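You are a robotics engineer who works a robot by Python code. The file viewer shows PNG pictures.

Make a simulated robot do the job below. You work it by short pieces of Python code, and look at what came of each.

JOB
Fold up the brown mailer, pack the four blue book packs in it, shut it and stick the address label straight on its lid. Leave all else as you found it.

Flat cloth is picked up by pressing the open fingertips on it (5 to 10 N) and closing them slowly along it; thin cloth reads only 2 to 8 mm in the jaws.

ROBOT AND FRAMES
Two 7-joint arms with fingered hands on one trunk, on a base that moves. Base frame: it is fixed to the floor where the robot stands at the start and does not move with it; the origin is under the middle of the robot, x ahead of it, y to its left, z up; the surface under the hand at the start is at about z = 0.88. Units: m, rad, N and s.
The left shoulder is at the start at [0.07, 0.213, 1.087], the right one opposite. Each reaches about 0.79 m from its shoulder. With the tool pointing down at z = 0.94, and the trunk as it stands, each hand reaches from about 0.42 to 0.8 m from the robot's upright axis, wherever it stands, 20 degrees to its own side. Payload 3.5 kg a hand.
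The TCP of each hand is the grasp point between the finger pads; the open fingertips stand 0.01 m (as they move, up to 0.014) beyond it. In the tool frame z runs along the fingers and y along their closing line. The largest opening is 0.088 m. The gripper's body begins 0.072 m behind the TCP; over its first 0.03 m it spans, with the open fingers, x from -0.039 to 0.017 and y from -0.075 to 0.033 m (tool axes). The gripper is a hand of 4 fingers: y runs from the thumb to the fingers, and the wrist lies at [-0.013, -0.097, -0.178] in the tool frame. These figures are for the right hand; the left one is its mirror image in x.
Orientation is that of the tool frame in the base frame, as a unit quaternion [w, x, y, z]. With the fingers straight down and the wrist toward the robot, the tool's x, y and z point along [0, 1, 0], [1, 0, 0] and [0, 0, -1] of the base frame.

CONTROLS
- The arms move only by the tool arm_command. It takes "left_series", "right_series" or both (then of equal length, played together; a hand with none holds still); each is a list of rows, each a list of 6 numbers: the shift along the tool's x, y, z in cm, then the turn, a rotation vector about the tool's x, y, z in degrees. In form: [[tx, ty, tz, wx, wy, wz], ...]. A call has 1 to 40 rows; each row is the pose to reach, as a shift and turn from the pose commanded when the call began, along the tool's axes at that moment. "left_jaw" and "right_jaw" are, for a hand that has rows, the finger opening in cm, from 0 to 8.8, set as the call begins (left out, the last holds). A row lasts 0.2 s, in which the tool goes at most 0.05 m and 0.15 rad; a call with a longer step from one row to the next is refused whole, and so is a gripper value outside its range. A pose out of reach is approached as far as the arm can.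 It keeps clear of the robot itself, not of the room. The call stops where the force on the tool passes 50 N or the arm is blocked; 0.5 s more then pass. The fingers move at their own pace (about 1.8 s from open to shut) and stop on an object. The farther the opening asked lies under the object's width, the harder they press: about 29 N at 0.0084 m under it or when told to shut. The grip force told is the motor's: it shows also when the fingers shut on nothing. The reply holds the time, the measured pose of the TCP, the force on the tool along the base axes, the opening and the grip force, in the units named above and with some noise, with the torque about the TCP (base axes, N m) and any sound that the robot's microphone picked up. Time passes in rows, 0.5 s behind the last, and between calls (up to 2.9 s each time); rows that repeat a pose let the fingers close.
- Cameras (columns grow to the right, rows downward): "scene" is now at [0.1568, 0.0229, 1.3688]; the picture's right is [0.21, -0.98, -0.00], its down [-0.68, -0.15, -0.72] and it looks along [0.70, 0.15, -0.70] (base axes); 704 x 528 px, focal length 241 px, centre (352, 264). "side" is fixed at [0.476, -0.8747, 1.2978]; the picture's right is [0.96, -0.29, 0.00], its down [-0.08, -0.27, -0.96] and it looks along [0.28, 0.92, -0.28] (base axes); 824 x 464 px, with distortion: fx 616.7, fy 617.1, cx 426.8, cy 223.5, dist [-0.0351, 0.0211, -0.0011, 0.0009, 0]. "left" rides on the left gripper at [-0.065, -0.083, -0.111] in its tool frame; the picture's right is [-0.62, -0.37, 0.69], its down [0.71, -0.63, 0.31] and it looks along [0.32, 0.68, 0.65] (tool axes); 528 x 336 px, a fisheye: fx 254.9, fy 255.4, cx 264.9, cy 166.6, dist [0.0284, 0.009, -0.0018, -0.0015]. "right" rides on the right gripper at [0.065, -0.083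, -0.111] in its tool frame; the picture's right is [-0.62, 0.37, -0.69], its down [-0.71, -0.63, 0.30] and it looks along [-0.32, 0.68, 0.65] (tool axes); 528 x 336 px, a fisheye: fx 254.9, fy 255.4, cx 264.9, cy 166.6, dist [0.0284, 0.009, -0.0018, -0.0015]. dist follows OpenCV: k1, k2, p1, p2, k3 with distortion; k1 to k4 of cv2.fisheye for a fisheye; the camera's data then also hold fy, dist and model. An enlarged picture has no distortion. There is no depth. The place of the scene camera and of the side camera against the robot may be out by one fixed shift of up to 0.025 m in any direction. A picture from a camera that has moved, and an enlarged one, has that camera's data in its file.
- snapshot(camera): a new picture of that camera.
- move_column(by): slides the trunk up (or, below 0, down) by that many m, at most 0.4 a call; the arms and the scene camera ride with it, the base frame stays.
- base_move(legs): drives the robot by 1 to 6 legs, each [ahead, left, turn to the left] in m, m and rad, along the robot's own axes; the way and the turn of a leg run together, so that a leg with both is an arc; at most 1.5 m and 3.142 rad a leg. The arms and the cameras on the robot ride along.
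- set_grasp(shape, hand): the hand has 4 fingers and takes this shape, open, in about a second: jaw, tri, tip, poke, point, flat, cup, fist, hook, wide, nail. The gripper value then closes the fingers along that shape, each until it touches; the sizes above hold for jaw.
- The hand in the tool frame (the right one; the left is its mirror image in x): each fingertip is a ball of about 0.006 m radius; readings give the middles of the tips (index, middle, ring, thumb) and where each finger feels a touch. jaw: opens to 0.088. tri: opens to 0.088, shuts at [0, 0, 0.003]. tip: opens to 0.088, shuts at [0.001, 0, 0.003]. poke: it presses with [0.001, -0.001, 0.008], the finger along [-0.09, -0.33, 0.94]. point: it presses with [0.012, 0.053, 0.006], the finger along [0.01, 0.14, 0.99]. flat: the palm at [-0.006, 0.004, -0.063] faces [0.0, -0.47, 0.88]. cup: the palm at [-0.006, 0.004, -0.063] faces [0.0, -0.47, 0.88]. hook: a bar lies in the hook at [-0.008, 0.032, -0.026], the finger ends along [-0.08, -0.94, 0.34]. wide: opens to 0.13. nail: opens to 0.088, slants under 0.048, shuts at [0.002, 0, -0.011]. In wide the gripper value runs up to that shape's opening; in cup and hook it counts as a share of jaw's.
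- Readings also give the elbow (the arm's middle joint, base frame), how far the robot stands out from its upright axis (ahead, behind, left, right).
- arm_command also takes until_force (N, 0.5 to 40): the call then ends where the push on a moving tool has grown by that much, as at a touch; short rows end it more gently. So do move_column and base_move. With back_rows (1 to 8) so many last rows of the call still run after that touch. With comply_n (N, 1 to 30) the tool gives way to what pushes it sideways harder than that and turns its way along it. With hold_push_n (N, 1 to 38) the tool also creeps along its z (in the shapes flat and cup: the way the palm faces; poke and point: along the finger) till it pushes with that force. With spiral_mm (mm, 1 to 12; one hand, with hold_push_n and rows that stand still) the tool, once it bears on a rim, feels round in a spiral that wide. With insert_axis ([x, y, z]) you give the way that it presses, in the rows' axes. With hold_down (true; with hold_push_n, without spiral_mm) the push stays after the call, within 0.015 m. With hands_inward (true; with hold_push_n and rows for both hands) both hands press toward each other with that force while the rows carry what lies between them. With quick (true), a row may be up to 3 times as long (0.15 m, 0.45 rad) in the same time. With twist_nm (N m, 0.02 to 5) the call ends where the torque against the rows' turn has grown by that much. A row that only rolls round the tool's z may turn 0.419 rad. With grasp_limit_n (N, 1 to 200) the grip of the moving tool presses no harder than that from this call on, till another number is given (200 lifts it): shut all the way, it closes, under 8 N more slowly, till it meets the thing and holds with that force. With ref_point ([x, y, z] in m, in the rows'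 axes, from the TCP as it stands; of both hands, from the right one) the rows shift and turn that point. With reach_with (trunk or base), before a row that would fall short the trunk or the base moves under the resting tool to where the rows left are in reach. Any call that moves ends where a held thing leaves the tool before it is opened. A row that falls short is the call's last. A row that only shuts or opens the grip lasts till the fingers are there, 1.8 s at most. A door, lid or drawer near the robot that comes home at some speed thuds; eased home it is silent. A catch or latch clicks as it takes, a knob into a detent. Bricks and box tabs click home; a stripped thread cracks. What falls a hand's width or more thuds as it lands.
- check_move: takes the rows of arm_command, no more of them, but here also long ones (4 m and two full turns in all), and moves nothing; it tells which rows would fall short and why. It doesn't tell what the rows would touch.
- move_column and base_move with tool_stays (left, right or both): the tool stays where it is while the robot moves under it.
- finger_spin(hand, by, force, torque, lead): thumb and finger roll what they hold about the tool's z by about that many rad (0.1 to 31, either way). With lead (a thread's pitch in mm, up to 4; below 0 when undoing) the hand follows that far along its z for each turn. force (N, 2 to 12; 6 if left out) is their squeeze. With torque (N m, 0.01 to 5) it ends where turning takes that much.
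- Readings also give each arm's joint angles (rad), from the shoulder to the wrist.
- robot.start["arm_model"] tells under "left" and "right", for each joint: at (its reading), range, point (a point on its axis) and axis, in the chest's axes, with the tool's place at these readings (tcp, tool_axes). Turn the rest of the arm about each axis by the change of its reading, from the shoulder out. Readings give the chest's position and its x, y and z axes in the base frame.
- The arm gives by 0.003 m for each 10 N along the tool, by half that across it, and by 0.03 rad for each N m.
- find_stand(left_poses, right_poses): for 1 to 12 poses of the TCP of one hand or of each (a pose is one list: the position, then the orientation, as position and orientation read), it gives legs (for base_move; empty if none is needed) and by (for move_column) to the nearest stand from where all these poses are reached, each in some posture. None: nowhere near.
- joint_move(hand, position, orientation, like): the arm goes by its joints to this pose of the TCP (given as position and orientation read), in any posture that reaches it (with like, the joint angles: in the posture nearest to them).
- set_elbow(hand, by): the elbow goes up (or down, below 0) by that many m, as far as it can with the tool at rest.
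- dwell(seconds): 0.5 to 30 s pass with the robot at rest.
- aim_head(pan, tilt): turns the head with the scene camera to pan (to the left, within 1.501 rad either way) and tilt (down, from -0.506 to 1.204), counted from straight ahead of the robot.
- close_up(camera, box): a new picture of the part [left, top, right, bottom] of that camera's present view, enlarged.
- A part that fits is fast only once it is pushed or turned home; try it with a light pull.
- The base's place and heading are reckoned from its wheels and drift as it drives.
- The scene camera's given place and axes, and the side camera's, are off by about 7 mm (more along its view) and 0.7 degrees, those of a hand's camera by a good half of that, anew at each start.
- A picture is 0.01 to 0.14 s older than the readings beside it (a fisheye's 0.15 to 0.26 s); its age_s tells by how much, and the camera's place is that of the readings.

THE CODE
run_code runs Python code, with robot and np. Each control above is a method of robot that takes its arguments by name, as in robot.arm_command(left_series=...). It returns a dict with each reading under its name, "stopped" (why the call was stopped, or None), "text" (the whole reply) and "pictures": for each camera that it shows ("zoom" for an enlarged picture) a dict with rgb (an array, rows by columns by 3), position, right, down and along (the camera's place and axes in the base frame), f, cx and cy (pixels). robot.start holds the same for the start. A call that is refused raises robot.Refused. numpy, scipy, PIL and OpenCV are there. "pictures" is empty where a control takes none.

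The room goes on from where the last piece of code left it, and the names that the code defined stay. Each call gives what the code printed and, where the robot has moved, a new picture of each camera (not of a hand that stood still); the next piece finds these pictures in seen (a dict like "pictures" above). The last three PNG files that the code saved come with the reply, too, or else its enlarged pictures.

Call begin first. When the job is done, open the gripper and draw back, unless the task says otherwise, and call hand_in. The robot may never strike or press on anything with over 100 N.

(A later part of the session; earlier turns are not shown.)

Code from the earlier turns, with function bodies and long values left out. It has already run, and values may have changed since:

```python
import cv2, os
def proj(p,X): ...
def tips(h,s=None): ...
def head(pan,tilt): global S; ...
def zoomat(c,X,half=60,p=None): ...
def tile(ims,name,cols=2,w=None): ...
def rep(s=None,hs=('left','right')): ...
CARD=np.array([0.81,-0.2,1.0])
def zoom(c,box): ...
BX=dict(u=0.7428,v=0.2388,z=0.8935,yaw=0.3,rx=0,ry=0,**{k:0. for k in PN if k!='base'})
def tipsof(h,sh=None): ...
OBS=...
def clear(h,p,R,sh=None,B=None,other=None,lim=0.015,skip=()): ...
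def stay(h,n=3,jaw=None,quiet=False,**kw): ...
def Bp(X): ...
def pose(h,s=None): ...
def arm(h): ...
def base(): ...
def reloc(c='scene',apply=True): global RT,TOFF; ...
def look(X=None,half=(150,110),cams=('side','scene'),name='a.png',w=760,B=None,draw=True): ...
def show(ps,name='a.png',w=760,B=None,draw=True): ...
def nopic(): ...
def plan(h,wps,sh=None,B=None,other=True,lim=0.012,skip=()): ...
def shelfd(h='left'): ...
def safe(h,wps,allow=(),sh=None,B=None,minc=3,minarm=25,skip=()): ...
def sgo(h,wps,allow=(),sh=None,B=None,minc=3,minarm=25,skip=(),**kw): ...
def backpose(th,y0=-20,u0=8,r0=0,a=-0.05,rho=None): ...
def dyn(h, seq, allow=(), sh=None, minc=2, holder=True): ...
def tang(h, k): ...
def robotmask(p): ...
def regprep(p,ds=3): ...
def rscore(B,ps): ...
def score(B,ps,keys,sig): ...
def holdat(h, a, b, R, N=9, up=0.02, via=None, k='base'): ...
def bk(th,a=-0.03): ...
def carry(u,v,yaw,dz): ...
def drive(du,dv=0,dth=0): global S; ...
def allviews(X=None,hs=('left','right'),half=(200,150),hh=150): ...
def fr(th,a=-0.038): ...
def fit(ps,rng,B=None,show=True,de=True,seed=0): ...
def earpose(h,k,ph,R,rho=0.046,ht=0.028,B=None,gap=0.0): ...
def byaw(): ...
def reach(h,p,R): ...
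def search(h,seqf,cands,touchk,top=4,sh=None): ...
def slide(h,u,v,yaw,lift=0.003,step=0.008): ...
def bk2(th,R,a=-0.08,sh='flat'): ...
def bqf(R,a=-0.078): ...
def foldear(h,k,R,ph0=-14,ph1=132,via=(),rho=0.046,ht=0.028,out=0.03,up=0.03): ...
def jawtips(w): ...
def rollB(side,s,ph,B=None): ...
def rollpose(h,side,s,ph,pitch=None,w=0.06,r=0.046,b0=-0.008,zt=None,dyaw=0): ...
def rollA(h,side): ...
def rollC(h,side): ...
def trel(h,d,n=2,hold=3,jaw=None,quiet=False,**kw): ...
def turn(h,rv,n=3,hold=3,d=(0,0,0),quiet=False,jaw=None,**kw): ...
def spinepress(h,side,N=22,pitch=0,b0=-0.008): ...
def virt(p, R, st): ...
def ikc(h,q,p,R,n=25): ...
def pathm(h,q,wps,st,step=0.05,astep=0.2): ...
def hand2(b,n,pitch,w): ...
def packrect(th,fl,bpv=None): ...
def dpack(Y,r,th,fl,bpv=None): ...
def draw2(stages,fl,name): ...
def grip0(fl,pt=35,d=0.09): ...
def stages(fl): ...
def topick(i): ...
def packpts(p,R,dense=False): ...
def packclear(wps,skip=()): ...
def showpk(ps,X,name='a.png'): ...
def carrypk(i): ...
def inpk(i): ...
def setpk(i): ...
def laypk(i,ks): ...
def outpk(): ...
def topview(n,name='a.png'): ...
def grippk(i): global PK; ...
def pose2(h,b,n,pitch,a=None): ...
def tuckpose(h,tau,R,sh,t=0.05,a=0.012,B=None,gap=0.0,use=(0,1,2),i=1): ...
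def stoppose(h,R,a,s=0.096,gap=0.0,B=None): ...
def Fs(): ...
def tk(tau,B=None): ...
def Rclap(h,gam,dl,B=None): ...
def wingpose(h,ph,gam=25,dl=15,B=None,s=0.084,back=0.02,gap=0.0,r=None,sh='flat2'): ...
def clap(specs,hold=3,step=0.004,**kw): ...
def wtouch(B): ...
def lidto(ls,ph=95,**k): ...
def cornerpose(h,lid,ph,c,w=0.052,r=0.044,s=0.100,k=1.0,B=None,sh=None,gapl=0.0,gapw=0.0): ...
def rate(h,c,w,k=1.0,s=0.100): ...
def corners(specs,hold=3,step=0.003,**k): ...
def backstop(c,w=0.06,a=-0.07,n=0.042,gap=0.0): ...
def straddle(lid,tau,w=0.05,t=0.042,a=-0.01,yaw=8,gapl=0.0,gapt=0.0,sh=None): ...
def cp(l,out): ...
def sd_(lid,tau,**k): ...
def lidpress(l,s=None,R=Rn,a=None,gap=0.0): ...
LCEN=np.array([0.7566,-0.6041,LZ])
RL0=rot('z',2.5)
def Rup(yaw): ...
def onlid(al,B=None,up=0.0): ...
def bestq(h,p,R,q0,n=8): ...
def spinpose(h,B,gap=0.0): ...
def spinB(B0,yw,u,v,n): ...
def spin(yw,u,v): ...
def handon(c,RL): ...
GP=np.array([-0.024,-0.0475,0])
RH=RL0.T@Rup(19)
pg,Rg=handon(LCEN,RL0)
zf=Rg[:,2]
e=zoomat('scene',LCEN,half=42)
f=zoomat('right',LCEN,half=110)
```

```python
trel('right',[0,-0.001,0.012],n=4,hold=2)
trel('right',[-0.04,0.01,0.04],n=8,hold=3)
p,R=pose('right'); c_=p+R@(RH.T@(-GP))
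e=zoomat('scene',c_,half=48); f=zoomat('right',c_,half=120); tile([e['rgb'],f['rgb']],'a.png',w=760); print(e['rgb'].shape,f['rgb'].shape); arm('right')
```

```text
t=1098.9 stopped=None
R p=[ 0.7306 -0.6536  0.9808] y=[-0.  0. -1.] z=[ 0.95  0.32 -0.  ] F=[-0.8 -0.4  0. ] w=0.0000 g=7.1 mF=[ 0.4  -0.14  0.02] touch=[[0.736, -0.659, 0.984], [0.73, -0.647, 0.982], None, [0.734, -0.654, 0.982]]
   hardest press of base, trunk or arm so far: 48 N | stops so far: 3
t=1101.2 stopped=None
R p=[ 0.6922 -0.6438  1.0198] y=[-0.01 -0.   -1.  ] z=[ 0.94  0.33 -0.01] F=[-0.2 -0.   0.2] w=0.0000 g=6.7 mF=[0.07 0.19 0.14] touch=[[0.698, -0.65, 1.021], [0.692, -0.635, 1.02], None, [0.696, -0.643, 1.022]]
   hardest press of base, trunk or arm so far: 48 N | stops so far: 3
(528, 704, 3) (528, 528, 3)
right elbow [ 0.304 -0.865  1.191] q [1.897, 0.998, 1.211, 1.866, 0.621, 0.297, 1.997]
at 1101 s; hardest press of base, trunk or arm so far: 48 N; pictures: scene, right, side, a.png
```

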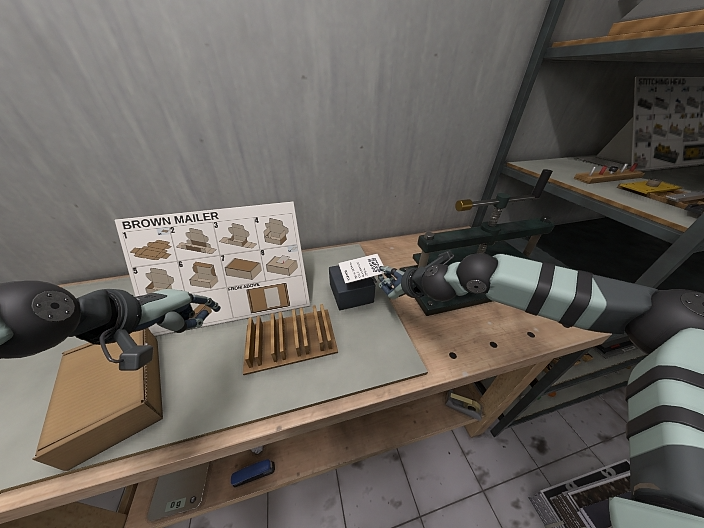

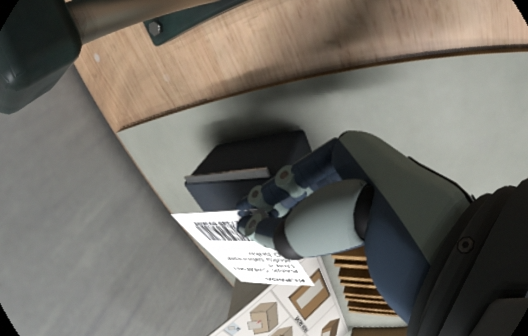

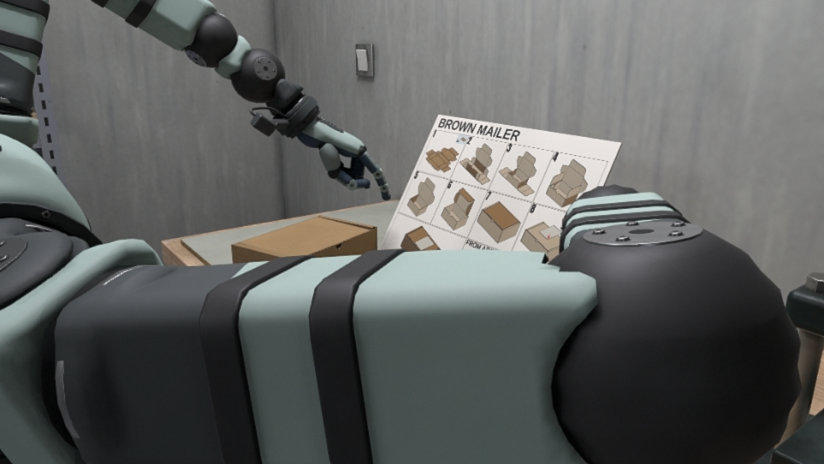

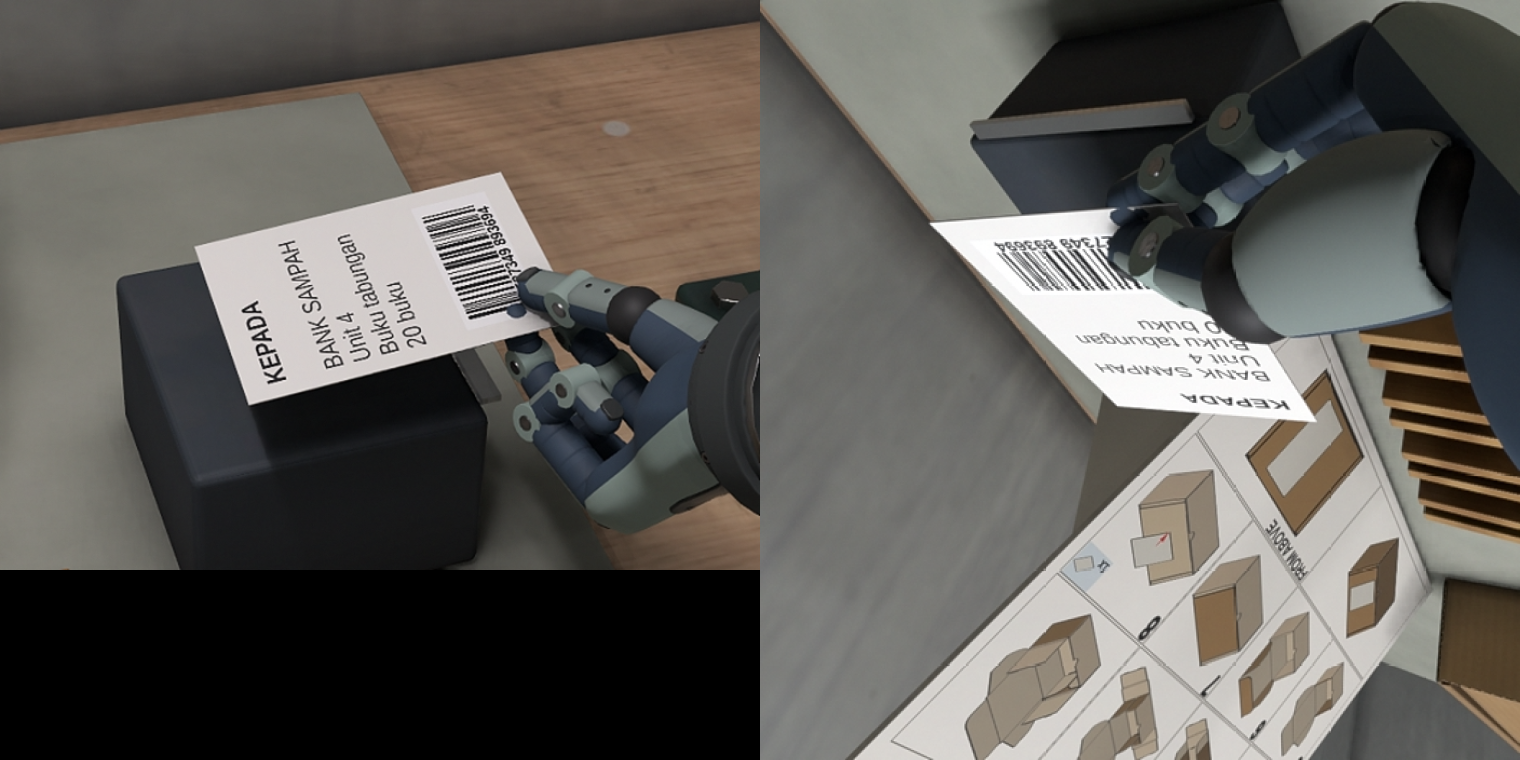

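```python
import inspect
rep()
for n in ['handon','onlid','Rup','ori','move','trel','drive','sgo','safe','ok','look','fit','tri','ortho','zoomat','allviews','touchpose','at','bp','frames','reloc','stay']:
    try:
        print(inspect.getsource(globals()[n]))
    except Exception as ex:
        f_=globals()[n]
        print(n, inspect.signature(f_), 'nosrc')
print(BX, GP, RH, RL0, LCEN)
```

```text
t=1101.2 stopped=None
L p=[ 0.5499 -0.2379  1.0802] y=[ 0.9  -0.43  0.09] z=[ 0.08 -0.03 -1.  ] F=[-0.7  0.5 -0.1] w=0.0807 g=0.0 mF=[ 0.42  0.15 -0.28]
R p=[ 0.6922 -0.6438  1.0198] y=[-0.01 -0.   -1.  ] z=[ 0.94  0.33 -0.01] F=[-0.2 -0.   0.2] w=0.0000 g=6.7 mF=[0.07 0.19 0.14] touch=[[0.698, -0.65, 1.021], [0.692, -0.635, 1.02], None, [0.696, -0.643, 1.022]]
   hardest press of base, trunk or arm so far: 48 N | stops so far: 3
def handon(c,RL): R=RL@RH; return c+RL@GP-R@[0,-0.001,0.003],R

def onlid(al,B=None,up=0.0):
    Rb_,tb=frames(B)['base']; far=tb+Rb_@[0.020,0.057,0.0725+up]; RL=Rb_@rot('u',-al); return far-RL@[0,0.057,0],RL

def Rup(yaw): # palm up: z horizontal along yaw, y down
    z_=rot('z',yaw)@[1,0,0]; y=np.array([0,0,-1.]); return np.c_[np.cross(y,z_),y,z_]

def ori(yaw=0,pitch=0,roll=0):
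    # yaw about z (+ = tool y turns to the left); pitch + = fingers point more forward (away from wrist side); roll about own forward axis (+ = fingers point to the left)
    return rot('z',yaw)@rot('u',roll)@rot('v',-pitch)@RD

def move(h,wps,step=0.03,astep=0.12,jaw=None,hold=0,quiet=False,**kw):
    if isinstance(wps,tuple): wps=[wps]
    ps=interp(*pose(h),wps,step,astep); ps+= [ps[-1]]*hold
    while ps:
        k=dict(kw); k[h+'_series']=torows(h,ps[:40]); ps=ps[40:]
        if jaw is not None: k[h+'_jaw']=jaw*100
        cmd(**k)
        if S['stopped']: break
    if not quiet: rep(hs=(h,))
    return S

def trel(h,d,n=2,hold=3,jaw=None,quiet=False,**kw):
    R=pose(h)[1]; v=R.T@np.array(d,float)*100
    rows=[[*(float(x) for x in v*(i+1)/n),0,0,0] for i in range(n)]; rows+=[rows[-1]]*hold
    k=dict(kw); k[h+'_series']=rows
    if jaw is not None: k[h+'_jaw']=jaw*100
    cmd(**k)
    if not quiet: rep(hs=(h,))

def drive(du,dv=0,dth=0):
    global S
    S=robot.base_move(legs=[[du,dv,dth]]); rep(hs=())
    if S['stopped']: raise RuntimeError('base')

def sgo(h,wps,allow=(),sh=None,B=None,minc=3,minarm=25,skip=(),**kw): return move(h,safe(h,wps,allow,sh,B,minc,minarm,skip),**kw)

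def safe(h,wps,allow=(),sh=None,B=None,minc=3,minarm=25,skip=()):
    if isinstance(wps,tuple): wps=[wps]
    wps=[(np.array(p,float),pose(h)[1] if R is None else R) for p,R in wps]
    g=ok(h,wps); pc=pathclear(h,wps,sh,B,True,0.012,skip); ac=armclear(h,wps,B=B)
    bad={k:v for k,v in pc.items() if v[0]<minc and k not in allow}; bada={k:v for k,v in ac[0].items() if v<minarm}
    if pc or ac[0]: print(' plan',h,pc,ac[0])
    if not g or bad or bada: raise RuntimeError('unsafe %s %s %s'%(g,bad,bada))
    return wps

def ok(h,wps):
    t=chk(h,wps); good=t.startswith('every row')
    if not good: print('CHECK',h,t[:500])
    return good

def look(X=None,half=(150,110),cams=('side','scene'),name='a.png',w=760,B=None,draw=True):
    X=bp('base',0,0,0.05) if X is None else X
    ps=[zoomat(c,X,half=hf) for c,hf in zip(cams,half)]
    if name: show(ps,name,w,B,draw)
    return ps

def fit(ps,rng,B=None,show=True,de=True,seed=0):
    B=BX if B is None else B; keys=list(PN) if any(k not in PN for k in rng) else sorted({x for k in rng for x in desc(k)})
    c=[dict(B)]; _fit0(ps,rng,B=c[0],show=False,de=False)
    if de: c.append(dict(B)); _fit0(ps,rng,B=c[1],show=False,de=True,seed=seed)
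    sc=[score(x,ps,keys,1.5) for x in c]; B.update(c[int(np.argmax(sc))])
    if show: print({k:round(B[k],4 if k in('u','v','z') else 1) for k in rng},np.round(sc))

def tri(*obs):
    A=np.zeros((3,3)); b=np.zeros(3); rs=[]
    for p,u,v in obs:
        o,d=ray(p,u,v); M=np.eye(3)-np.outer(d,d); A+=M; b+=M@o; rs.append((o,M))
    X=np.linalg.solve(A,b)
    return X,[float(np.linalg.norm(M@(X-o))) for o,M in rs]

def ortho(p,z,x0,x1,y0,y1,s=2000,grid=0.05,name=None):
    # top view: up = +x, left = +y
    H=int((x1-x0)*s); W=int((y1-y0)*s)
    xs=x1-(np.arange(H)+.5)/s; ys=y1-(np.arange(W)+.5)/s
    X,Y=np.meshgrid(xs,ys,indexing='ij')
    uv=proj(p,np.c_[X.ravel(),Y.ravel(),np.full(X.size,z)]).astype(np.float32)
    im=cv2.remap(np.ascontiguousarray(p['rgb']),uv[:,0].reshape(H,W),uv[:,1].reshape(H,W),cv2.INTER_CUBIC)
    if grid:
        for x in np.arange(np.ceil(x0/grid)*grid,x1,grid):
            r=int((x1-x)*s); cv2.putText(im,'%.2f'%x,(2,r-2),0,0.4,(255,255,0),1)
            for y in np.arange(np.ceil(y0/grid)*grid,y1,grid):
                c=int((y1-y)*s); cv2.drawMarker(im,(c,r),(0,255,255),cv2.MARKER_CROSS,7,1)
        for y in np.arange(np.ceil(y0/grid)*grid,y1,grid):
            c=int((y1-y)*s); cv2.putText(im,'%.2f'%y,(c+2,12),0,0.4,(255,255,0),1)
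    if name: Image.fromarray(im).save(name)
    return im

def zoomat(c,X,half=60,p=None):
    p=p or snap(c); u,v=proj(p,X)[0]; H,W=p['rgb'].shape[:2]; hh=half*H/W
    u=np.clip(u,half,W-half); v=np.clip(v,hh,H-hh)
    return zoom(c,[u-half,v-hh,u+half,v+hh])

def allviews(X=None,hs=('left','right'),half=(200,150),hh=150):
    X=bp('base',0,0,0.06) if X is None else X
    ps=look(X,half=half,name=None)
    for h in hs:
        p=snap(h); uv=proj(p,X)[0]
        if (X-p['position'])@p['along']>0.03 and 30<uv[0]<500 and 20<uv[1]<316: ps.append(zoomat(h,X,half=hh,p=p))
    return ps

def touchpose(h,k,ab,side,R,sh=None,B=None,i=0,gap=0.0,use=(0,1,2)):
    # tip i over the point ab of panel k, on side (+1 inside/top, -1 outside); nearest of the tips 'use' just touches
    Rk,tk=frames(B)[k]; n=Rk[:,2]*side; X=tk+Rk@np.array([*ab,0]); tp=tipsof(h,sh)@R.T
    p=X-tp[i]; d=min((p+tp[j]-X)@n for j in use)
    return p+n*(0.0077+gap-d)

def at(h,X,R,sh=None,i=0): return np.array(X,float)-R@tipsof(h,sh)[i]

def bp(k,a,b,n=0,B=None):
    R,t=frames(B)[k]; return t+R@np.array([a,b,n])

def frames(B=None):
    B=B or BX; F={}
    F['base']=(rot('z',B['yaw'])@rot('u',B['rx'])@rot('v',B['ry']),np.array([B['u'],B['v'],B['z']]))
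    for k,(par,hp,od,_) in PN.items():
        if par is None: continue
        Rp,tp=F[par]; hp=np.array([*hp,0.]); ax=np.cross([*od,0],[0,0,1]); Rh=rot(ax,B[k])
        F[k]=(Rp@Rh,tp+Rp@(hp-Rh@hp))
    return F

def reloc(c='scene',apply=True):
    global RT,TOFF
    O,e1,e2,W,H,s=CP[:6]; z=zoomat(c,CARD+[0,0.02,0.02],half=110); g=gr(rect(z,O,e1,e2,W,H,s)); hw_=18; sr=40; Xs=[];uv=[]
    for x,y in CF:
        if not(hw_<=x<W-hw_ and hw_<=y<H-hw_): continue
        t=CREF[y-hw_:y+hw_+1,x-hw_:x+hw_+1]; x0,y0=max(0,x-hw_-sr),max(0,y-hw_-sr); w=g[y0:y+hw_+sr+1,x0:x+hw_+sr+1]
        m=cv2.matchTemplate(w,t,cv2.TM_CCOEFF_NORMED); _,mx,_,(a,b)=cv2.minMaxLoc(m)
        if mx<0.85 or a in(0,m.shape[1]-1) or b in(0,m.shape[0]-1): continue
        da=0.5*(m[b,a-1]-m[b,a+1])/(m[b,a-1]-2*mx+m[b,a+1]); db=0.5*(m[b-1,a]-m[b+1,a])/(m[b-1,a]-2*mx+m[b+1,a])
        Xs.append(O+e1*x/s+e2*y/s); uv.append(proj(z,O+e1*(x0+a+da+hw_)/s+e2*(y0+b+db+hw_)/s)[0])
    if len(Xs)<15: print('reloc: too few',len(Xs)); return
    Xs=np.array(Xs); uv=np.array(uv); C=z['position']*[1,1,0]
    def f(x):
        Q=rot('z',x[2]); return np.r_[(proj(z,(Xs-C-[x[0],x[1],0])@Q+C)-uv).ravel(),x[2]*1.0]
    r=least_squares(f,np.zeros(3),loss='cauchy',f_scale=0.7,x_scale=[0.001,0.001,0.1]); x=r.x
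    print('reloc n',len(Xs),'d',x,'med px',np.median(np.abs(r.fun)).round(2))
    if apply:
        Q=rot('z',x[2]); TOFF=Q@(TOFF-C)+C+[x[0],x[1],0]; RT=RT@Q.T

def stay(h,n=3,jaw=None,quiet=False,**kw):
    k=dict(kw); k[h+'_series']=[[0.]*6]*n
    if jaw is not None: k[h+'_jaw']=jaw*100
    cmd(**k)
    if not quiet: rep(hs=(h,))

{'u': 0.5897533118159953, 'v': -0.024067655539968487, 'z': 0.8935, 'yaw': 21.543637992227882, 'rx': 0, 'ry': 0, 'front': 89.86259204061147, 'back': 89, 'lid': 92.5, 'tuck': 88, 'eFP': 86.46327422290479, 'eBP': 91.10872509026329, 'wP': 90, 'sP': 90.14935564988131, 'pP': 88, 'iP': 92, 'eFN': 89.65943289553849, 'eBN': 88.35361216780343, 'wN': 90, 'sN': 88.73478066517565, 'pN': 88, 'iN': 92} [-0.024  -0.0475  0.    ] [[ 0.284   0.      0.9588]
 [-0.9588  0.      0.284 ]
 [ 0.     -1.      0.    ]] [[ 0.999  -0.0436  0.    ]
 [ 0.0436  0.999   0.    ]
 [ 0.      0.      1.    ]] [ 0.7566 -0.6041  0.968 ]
at 1101 s; hardest press of base, trunk or arm so far: 48 N; pictures: none, as the robot has not moved
```

```python
print(arm('right'))
try:
    sgo('right',[((0.66,-0.635,1.06),Rup(19)),((0.60,-0.62,1.07),Rup(19))],step=0.015,hold=2,sh='tri')
except Exception as ex: print(ex)
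print(arm('right'))
p,R=pose('right'); RL=R@RH.T; c=p+R@[0,-0.001,0.003]-RL@GP
e=zoomat('scene',c,half=70); f=zoomat('right',c,half=170)
show([e,f],'a.png',760,None,False)
```

```text
right elbow [ 0.304 -0.865  1.191] q [1.897, 0.998, 1.211, 1.866, 0.621, 0.297, 1.997]
None
'tri'
right elbow [ 0.304 -0.865  1.191] q [1.897, 0.998, 1.211, 1.866, 0.621, 0.297, 1.997]
None
at 1101 s; hardest press of base, trunk or arm so far: 48 N; pictures: scene, side, a.png
```

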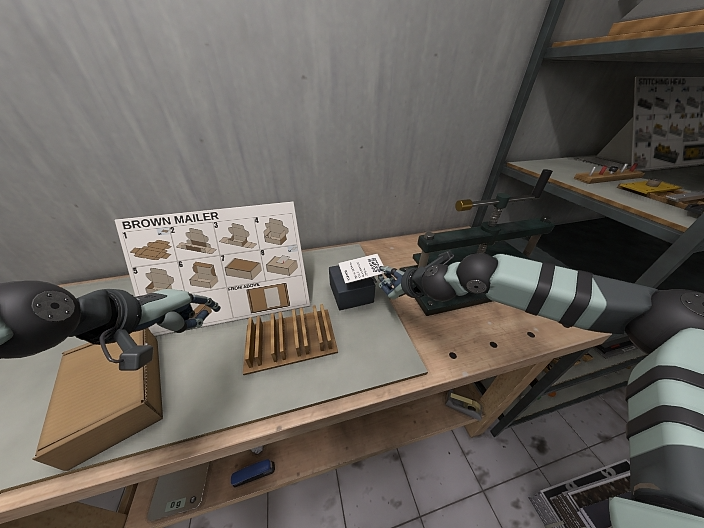

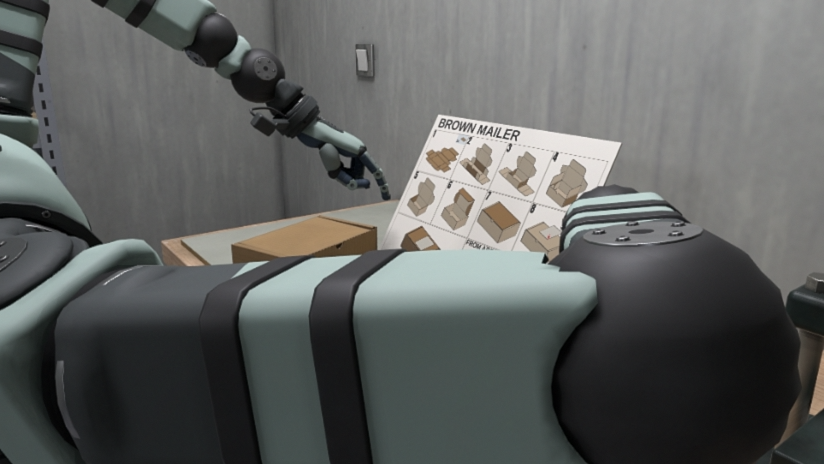

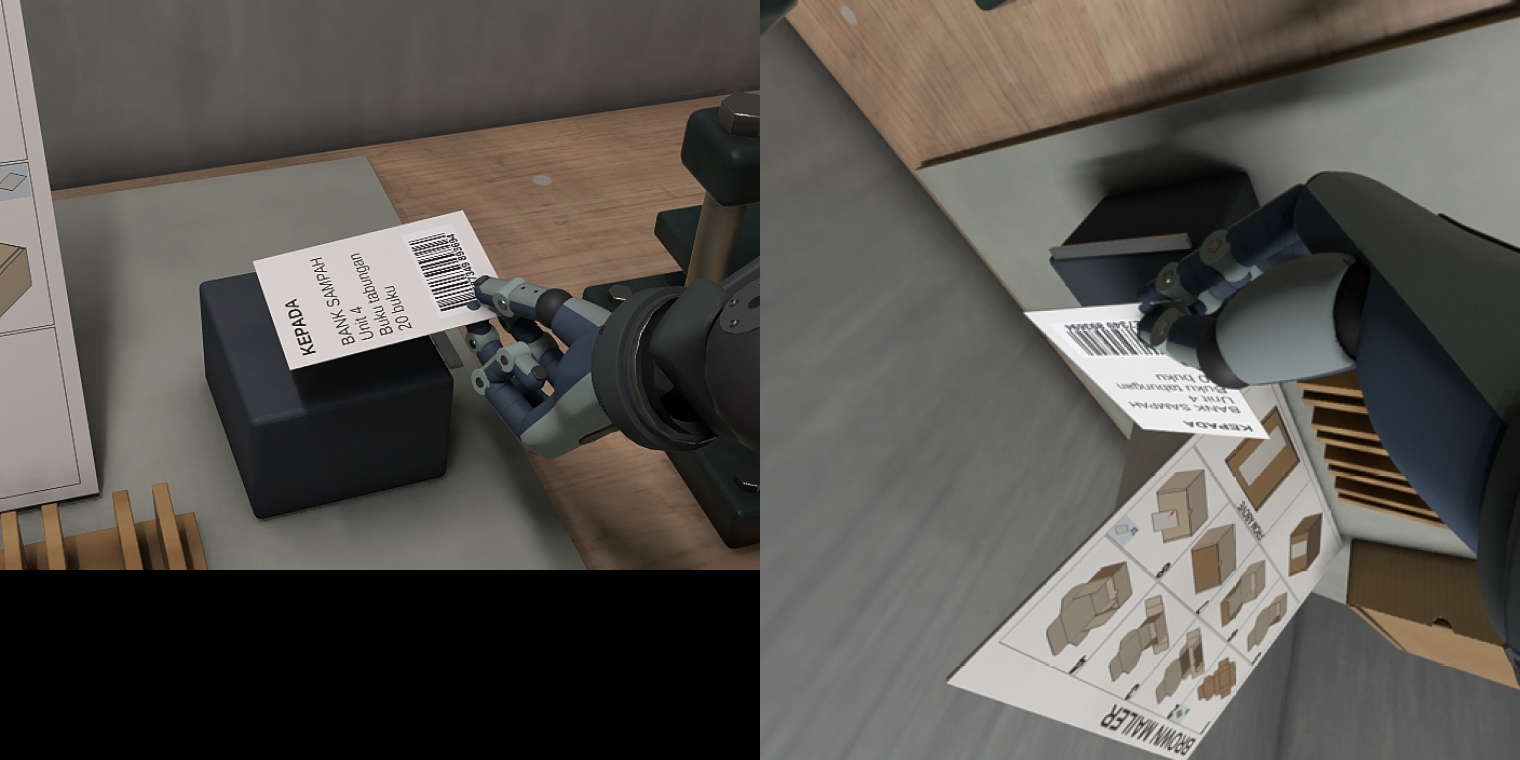

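```python
print(tipsof('right'))
```

```text
[[ 0.0073  0.0003  0.0034]
 [-0.0068  0.0035  0.0031]
 [-0.0215 -0.0039 -0.0551]
 [ 0.0002 -0.0066  0.0024]]
at 1101 s; hardest press of base, trunk or arm so far: 48 N; pictures: none, as the robot has not moved
```

```python
from scipy.spatial.transform import Rotation as Ro
from scipy.optimize import minimize, least_squares
LW,LH=0.038,0.057
LC=np.array([[-LW,LH,0],[LW,LH,0],[LW,-LH,0],[-LW,-LH,0]])
def labnow():
    p,R=pose('right'); RL=R@RH.T; return p+R@[0,-0.001,0.003]-RL@GP,RL
def labpts(n=40):
    P=[];N=[]
    for i in range(4):
        a,b=LC[i],LC[(i+1)%4]; t=np.linspace(0.04,0.96,n)[:,None]; P.append(a+(b-a)*t); m=(a+b)/2; N.append(np.tile(m/np.linalg.norm(m),(n,1)))
    return np.vstack(P),np.vstack(N)
LP,LN=labpts()
def labedges(p,c,RL,sr=8):
    g=cv2.GaussianBlur(p['rgb'].min(axis=2).astype(np.float32),(0,0),0.8)
    X=c+LP@RL.T; uv=proj(p,X); T_=np.cross([0,0,1],LN); t=proj(p,X+T_@RL.T*0.001)-uv; t/=np.linalg.norm(t,axis=1)[:,None]
    n=np.c_[-t[:,1],t[:,0]]; o=proj(p,X+LN@RL.T*0.001)-uv; n*=np.sign((n*o).sum(1))[:,None]
    s=np.arange(-sr-3,sr+3.01,0.5); m=(uv[:,None]+s[None,:,None]*n[:,None]).astype(np.float32)
    v=cv2.remap(g,m[...,0],m[...,1],cv2.INTER_LINEAR); d=v[:,:-2]-v[:,2:]
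    wh=np.percentile(cv2.remap(g,*[x.astype(np.float32)[None] for x in proj(p,c+(LP*0.9)@RL.T).T],cv2.INTER_LINEAR),70)
    out=[]; H,W=g.shape
    for i in range(len(uv)):
        if not(5<uv[i,0]<W-5 and 5<uv[i,1]<H-5): continue
        dd=d[i].copy(); dd[:5]=0; dd[-5:]=0
        inner=np.r_[np.zeros(4),v[i,:-6]]; outer=np.r_[v[i,6:],np.full(4,255)]
        dd[(inner<wh*0.85)|(outer>wh*0.9)]=0; j=int(dd.argmax())
        if dd[j]<4: continue
        den=d[i,j-1]-2*d[i,j]+d[i,j+1]; off=0.5*(d[i,j-1]-d[i,j+1])/den if den<0 else 0
        out.append((i,uv[i]+n[i]*(s[j+1]+0.5*np.clip(off,-1,1)),n[i]))
    return out
def labfit(ps,c,RL,srs=(14,8,4,3),gp=None,planar=False):
    for sr in srs:
        E=[labedges(p,c,RL,sr) for p in ps]
        def mk(x):
            if planar: return c+RL@[x[0],x[1],0],RL@Ro.from_rotvec([0,0,x[5]]).as_matrix()
            return c+x[:3],RL@Ro.from_rotvec(x[3:]).as_matrix()
        def fr(x):
            c2,R2=mk(x); r=[]
            for p,E_ in zip(ps,E):
                if not E_: continue
                idx=[q[0] for q in E_]; r.append(((proj(p,c2+LP[idx]@R2.T)-np.array([q[1] for q in E_]))*np.array([q[2] for q in E_])).sum(1))
            if gp is not None: r.append([(gp-c2)@R2[:,2]*3000])
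            return np.concatenate(r)
        r=least_squares(fr,np.zeros(6),loss='cauchy',f_scale=max(0.7,sr/5),x_scale=[.001]*3+[.02]*3); c,RL=mk(r.x)
    print('labfit n',[len(x) for x in E],'med',np.median(np.abs(r.fun)).round(2))
    return c,RL
def labcorn(obs,c,RL):
    def fr(x):
        R2=RL@Ro.from_rotvec(x[3:]).as_matrix(); return np.concatenate([proj(p,c+x[:3]+R2@LC[i])[0]-[u,v] for p,i,u,v in obs])
    r=least_squares(fr,np.zeros(6),x_scale=[.001]*3+[.02]*3); print(np.round(r.fun,1)); return c+r.x[:3],RL@Ro.from_rotvec(r.x[3:]).as_matrix()
def labdraw(p,c,RL,col=(255,0,0),im=None):
    im=np.ascontiguousarray(p['rgb']).copy() if im is None else im
    for u,v in proj(p,c+LP[::3]@RL.T): cv2.circle(im,(int(round(u)),int(round(v))),1,col,-1)
    return im
def labset(c,RL):
    global GP,RH
    p,R=pose('right'); RH2=RL.T@R; GP2=RL.T@(p+R@[0,-0.001,0.003]-c)
    print('GP',GP2,'change deg (label axes)',np.degrees(Ro.from_matrix(RH@RH2.T).as_rotvec()).round(1),'vs nominal',np.degrees(Ro.from_matrix(RH0@RH2.T).as_rotvec()).round(1)); GP,RH=GP2,RH2
RH0=RH.copy(); GP0=GP.copy()
c,RL=labnow(); k1=704/760; k2=528/760
c,RL=labcorn([(e,0,291*k1,369*k1),(e,1,253*k1,261*k1),(e,2,463*k1,211*k1),(f,0,509*k2,438*k2),(f,2,264*k2,312*k2)],c,RL)
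c,RL=labfit([e,f],c,RL); labset(c,RL); print(c,RL)
tile([labdraw(x,c,RL) for x in(e,f)],'a.png',w=760)
```

```text
[-0.1  0.4  0.1 -0.  -0.  -0.5 -0.1  0.3  0.2 -0.4]
labfit n [142, 130] med 0.21
GP [-0.0244 -0.0475 -0.0001] change deg (label axes) [-5.4 -7.2 -2. ] vs nominal [-5.4 -7.2 -2. ]
[ 0.7189 -0.595   1.0192] [[ 0.9924 -0.0083 -0.1227]
 [ 0.02    0.9953  0.0948]
 [ 0.1213 -0.0966  0.9879]]
at 1101 s; hardest press of base, trunk or arm so far: 48 N; pictures: a.png
```

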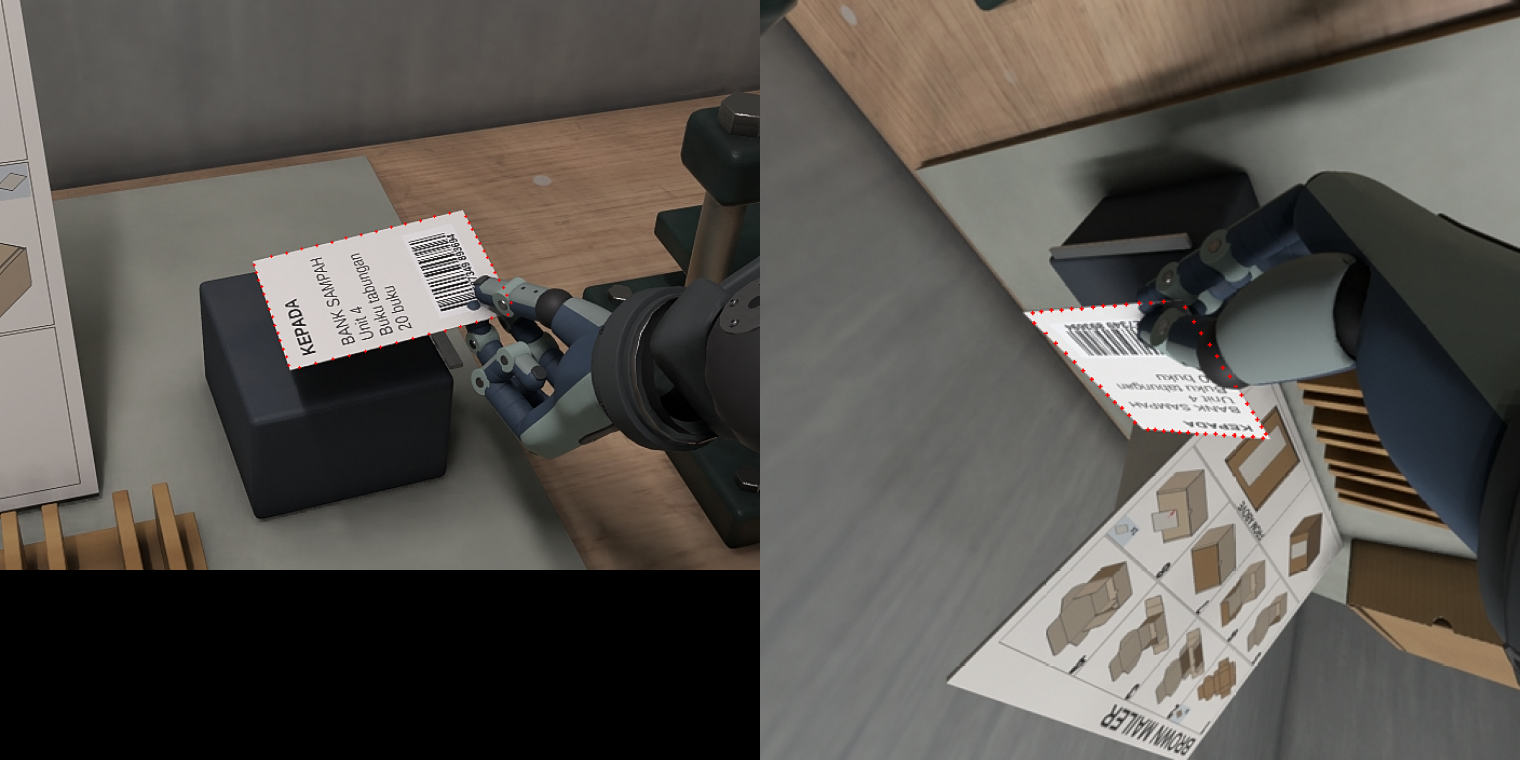

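```python
sgo('right',[((0.66,-0.635,1.06),Rup(19)),((0.60,-0.62,1.07),Rup(19))],step=0.015,hold=2)
arm('right')
def labsee(cams=('scene','right'),name='a.png',half={'scene':70,'right':170,'side':120,'left':150},upd=True,srs=(14,8,4,3)):
    c,RL=labnow(); ps=[zoomat(k,c,half=half[k]) for k in cams]
    c,RL=labfit(ps,c,RL,srs)
    if upd: labset(c,RL)
    if name: tile([labdraw(x,c,RL) for x in ps],name,w=760)
    return ps,c,RL
ps,c,RL=labsee()
```

```text
plan right {'knob': (9, 'cam', 0)} {}
t=1103.7 stopped=None
R p=[ 0.5984 -0.6215  1.0714] y=[ 0.01  0.   -1.  ] z=[0.95 0.33 0.01] F=[0.5 0.5 0.2] w=0.0000 g=7.2 mF=[ 0.13  0.04 -0.08] touch=[[0.603, -0.627, 1.074], [0.599, -0.613, 1.071], None, [0.602, -0.622, 1.072]]
   hardest press of base, trunk or arm so far: 48 N | stops so far: 3
right elbow [ 0.265 -0.885  1.216] q [2.117, 1.117, 1.262, 2.267, 0.904, 0.37, 2.318]
labfit n [144, 130] med 0.14
GP [-0.0256 -0.0476 -0.0011] change deg (label axes) [-0.5  0.3 -0.5] vs nominal [-5.9 -6.9 -2.5]
at 1104 s; hardest press of base, trunk or arm so far: 48 N; pictures: scene, right, side, a.png
```

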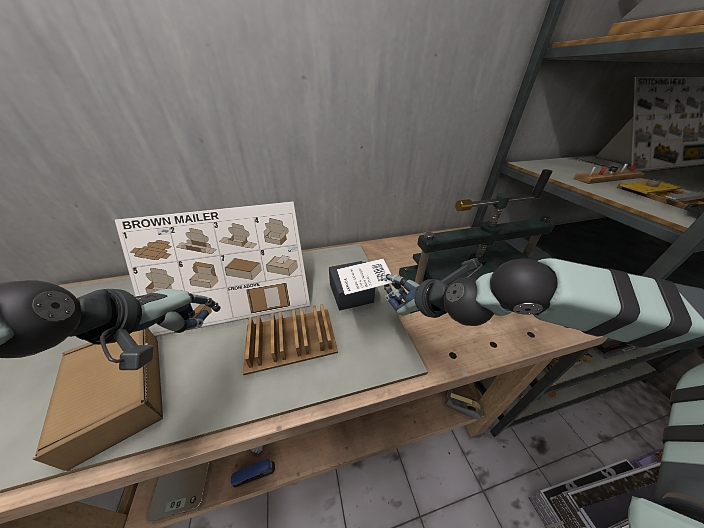

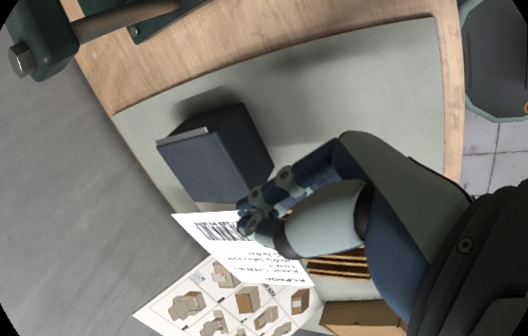

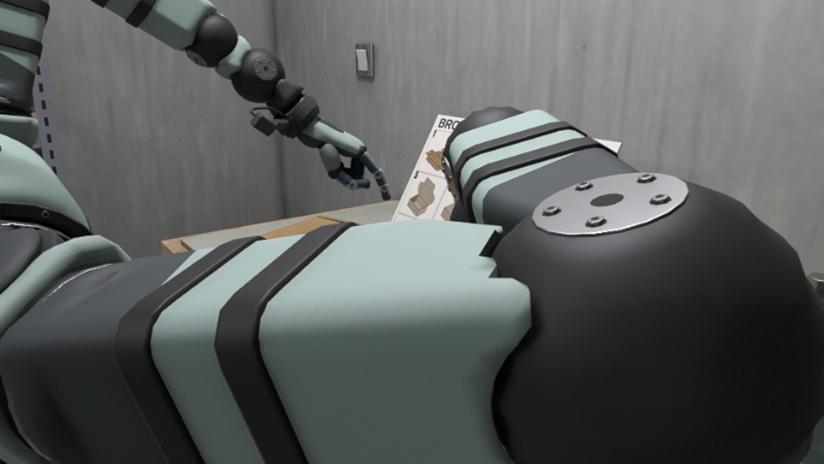

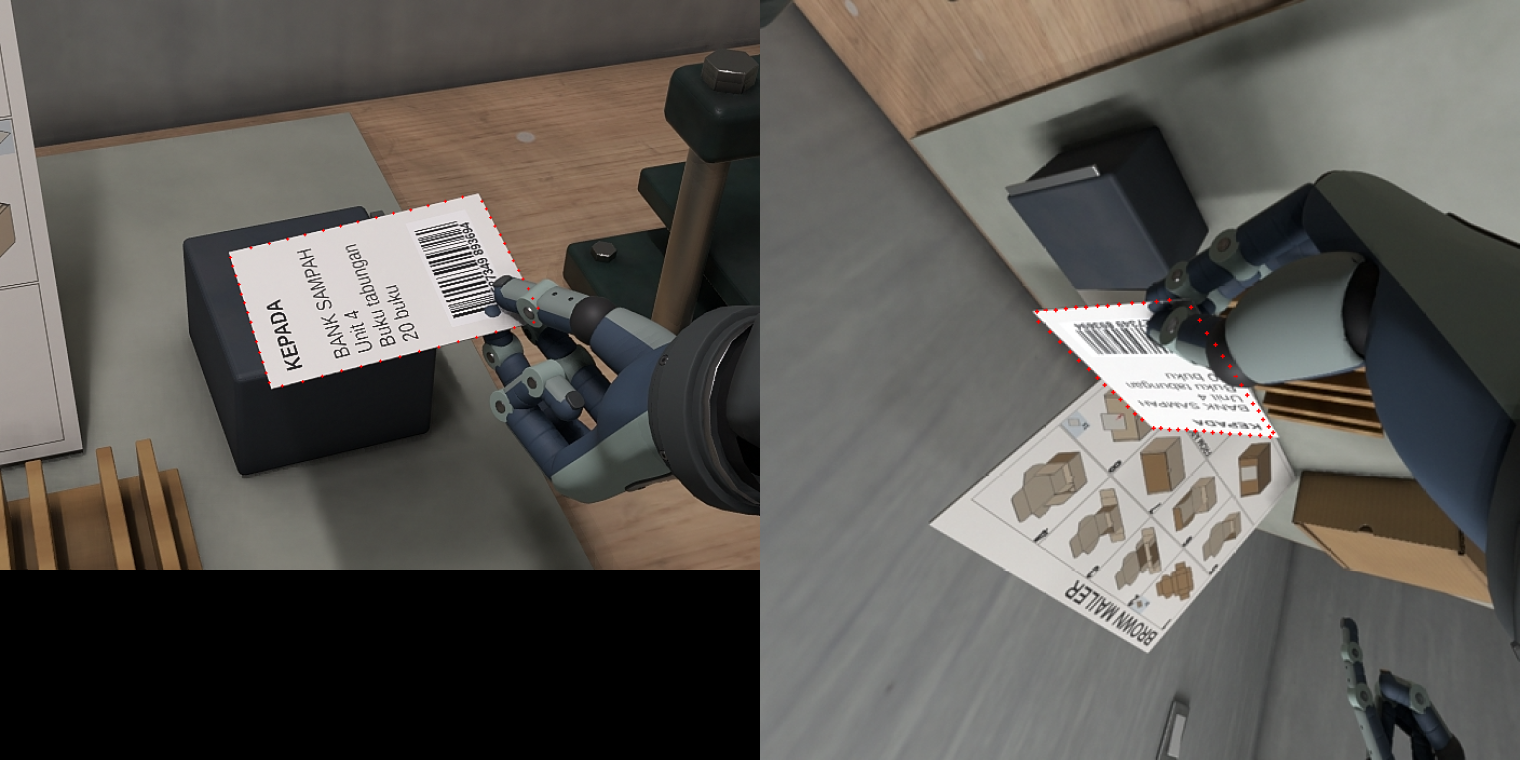

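```python
arm('left'); print(base(), shelfd()); print(OBS['shelf'],OBS['card'],OBS['card2'])
drive(-0.05,0); drive(0,0.30); arm('left'); print(base(),shelfd())
```

```text
left elbow [ 0.215 -0.135  1.417] q [2.962, 0.248, 0.009, 2.131, -0.119, -0.18, -0.499]
(array([ 0.0604, -0.414 ]), np.float64(-0.7530974373797289)) 0.749
([-0.7, 0.665, 0], [0.32, 1.1, 1.7]) ([0.75, -0.47, 0.89], [0.92, -0.04, 1.0]) ([0.8, -0.47, 1.0], [0.91, -0.04, 1.165])
t=1105.2 stopped=None
   hardest press of base, trunk or arm so far: 48 N | stops so far: 3
t=1107.8 stopped=None
   hardest press of base, trunk or arm so far: 48 N | stops so far: 3
left elbow [0.173 0.18  1.422] q [2.964, 0.248, 0.009, 2.131, -0.119, -0.18, -0.499]
(array([ 0.0172, -0.1038]), np.float64(-1.555238350562879)) 0.437
at 1108 s; hardest press of base, trunk or arm so far: 48 N; pictures: scene, right, left, side
```

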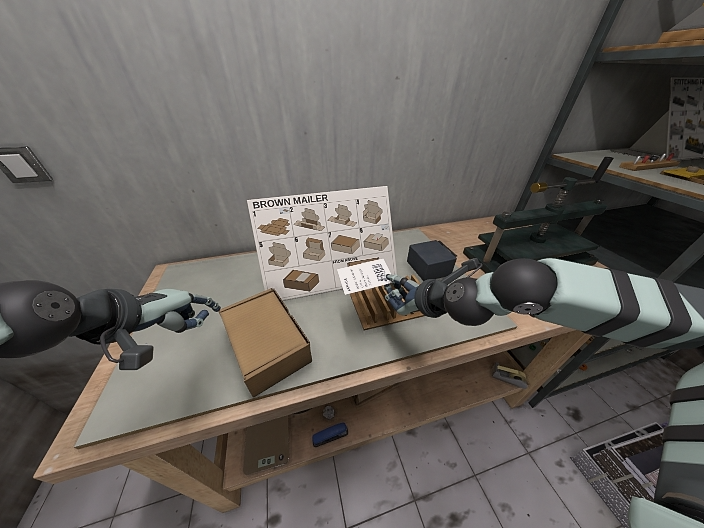

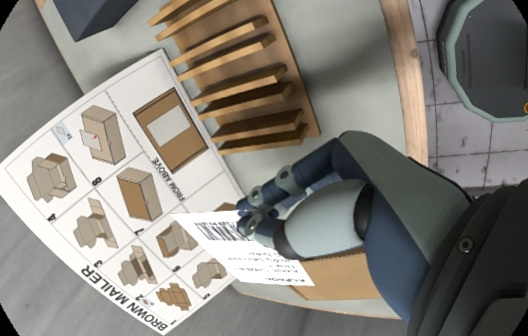

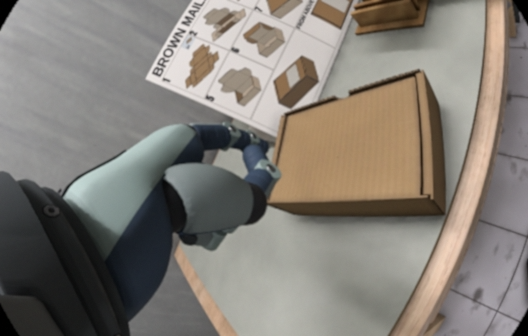

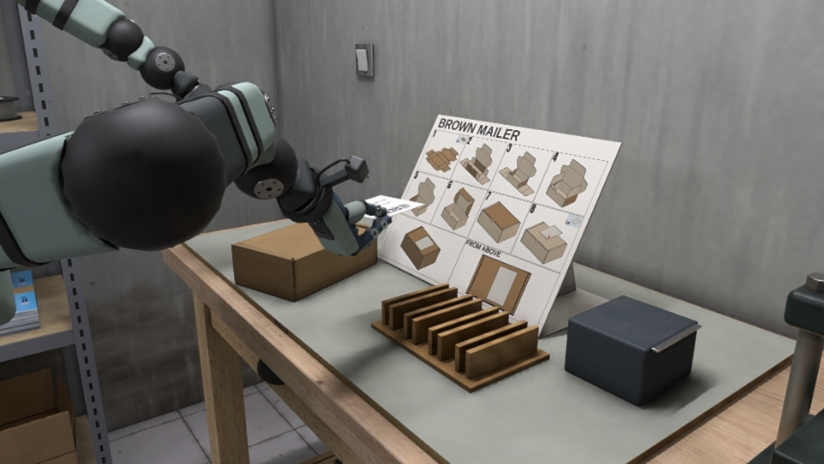

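```python
drive(-0.01,0.10); head(-0.1,0.75); print(base(),shelfd()); reloc(); reloc(); print(base())
z1=zoomat('side',CARD+[0,0.0,0.0],half=130)
z2=zoom('side',[440,190,600,330]); z3=zoom('side',[380,200,470,290])
tile([z2,z3],'b.png',w=760)
ps=look(half=(150,110),name=None); fit(ps,dict(u=0.008,v=0.008,yaw=3)); show(ps)
```

```text
t=1109.6 stopped=None
   hardest press of base, trunk or arm so far: 48 N | stops so far: 3
(array([0.0098, 0.0046]), np.float64(-1.6698299095890436)) 0.333
reloc n 84 d [-0.0007 -0.0101  0.0869] med px 0.08
reloc n 86 d [ 0.      0.0001 -0.0085] med px 0.05
(array([ 0.0091, -0.0056]), np.float64(-1.5913637196897792))
{'u': 0.5898, 'v': -0.0242, 'yaw': 21.5} [1173. 1174.]
at 1111 s; hardest press of base, trunk or arm so far: 48 N; pictures: scene, right, left, side, b.png, a.png
```

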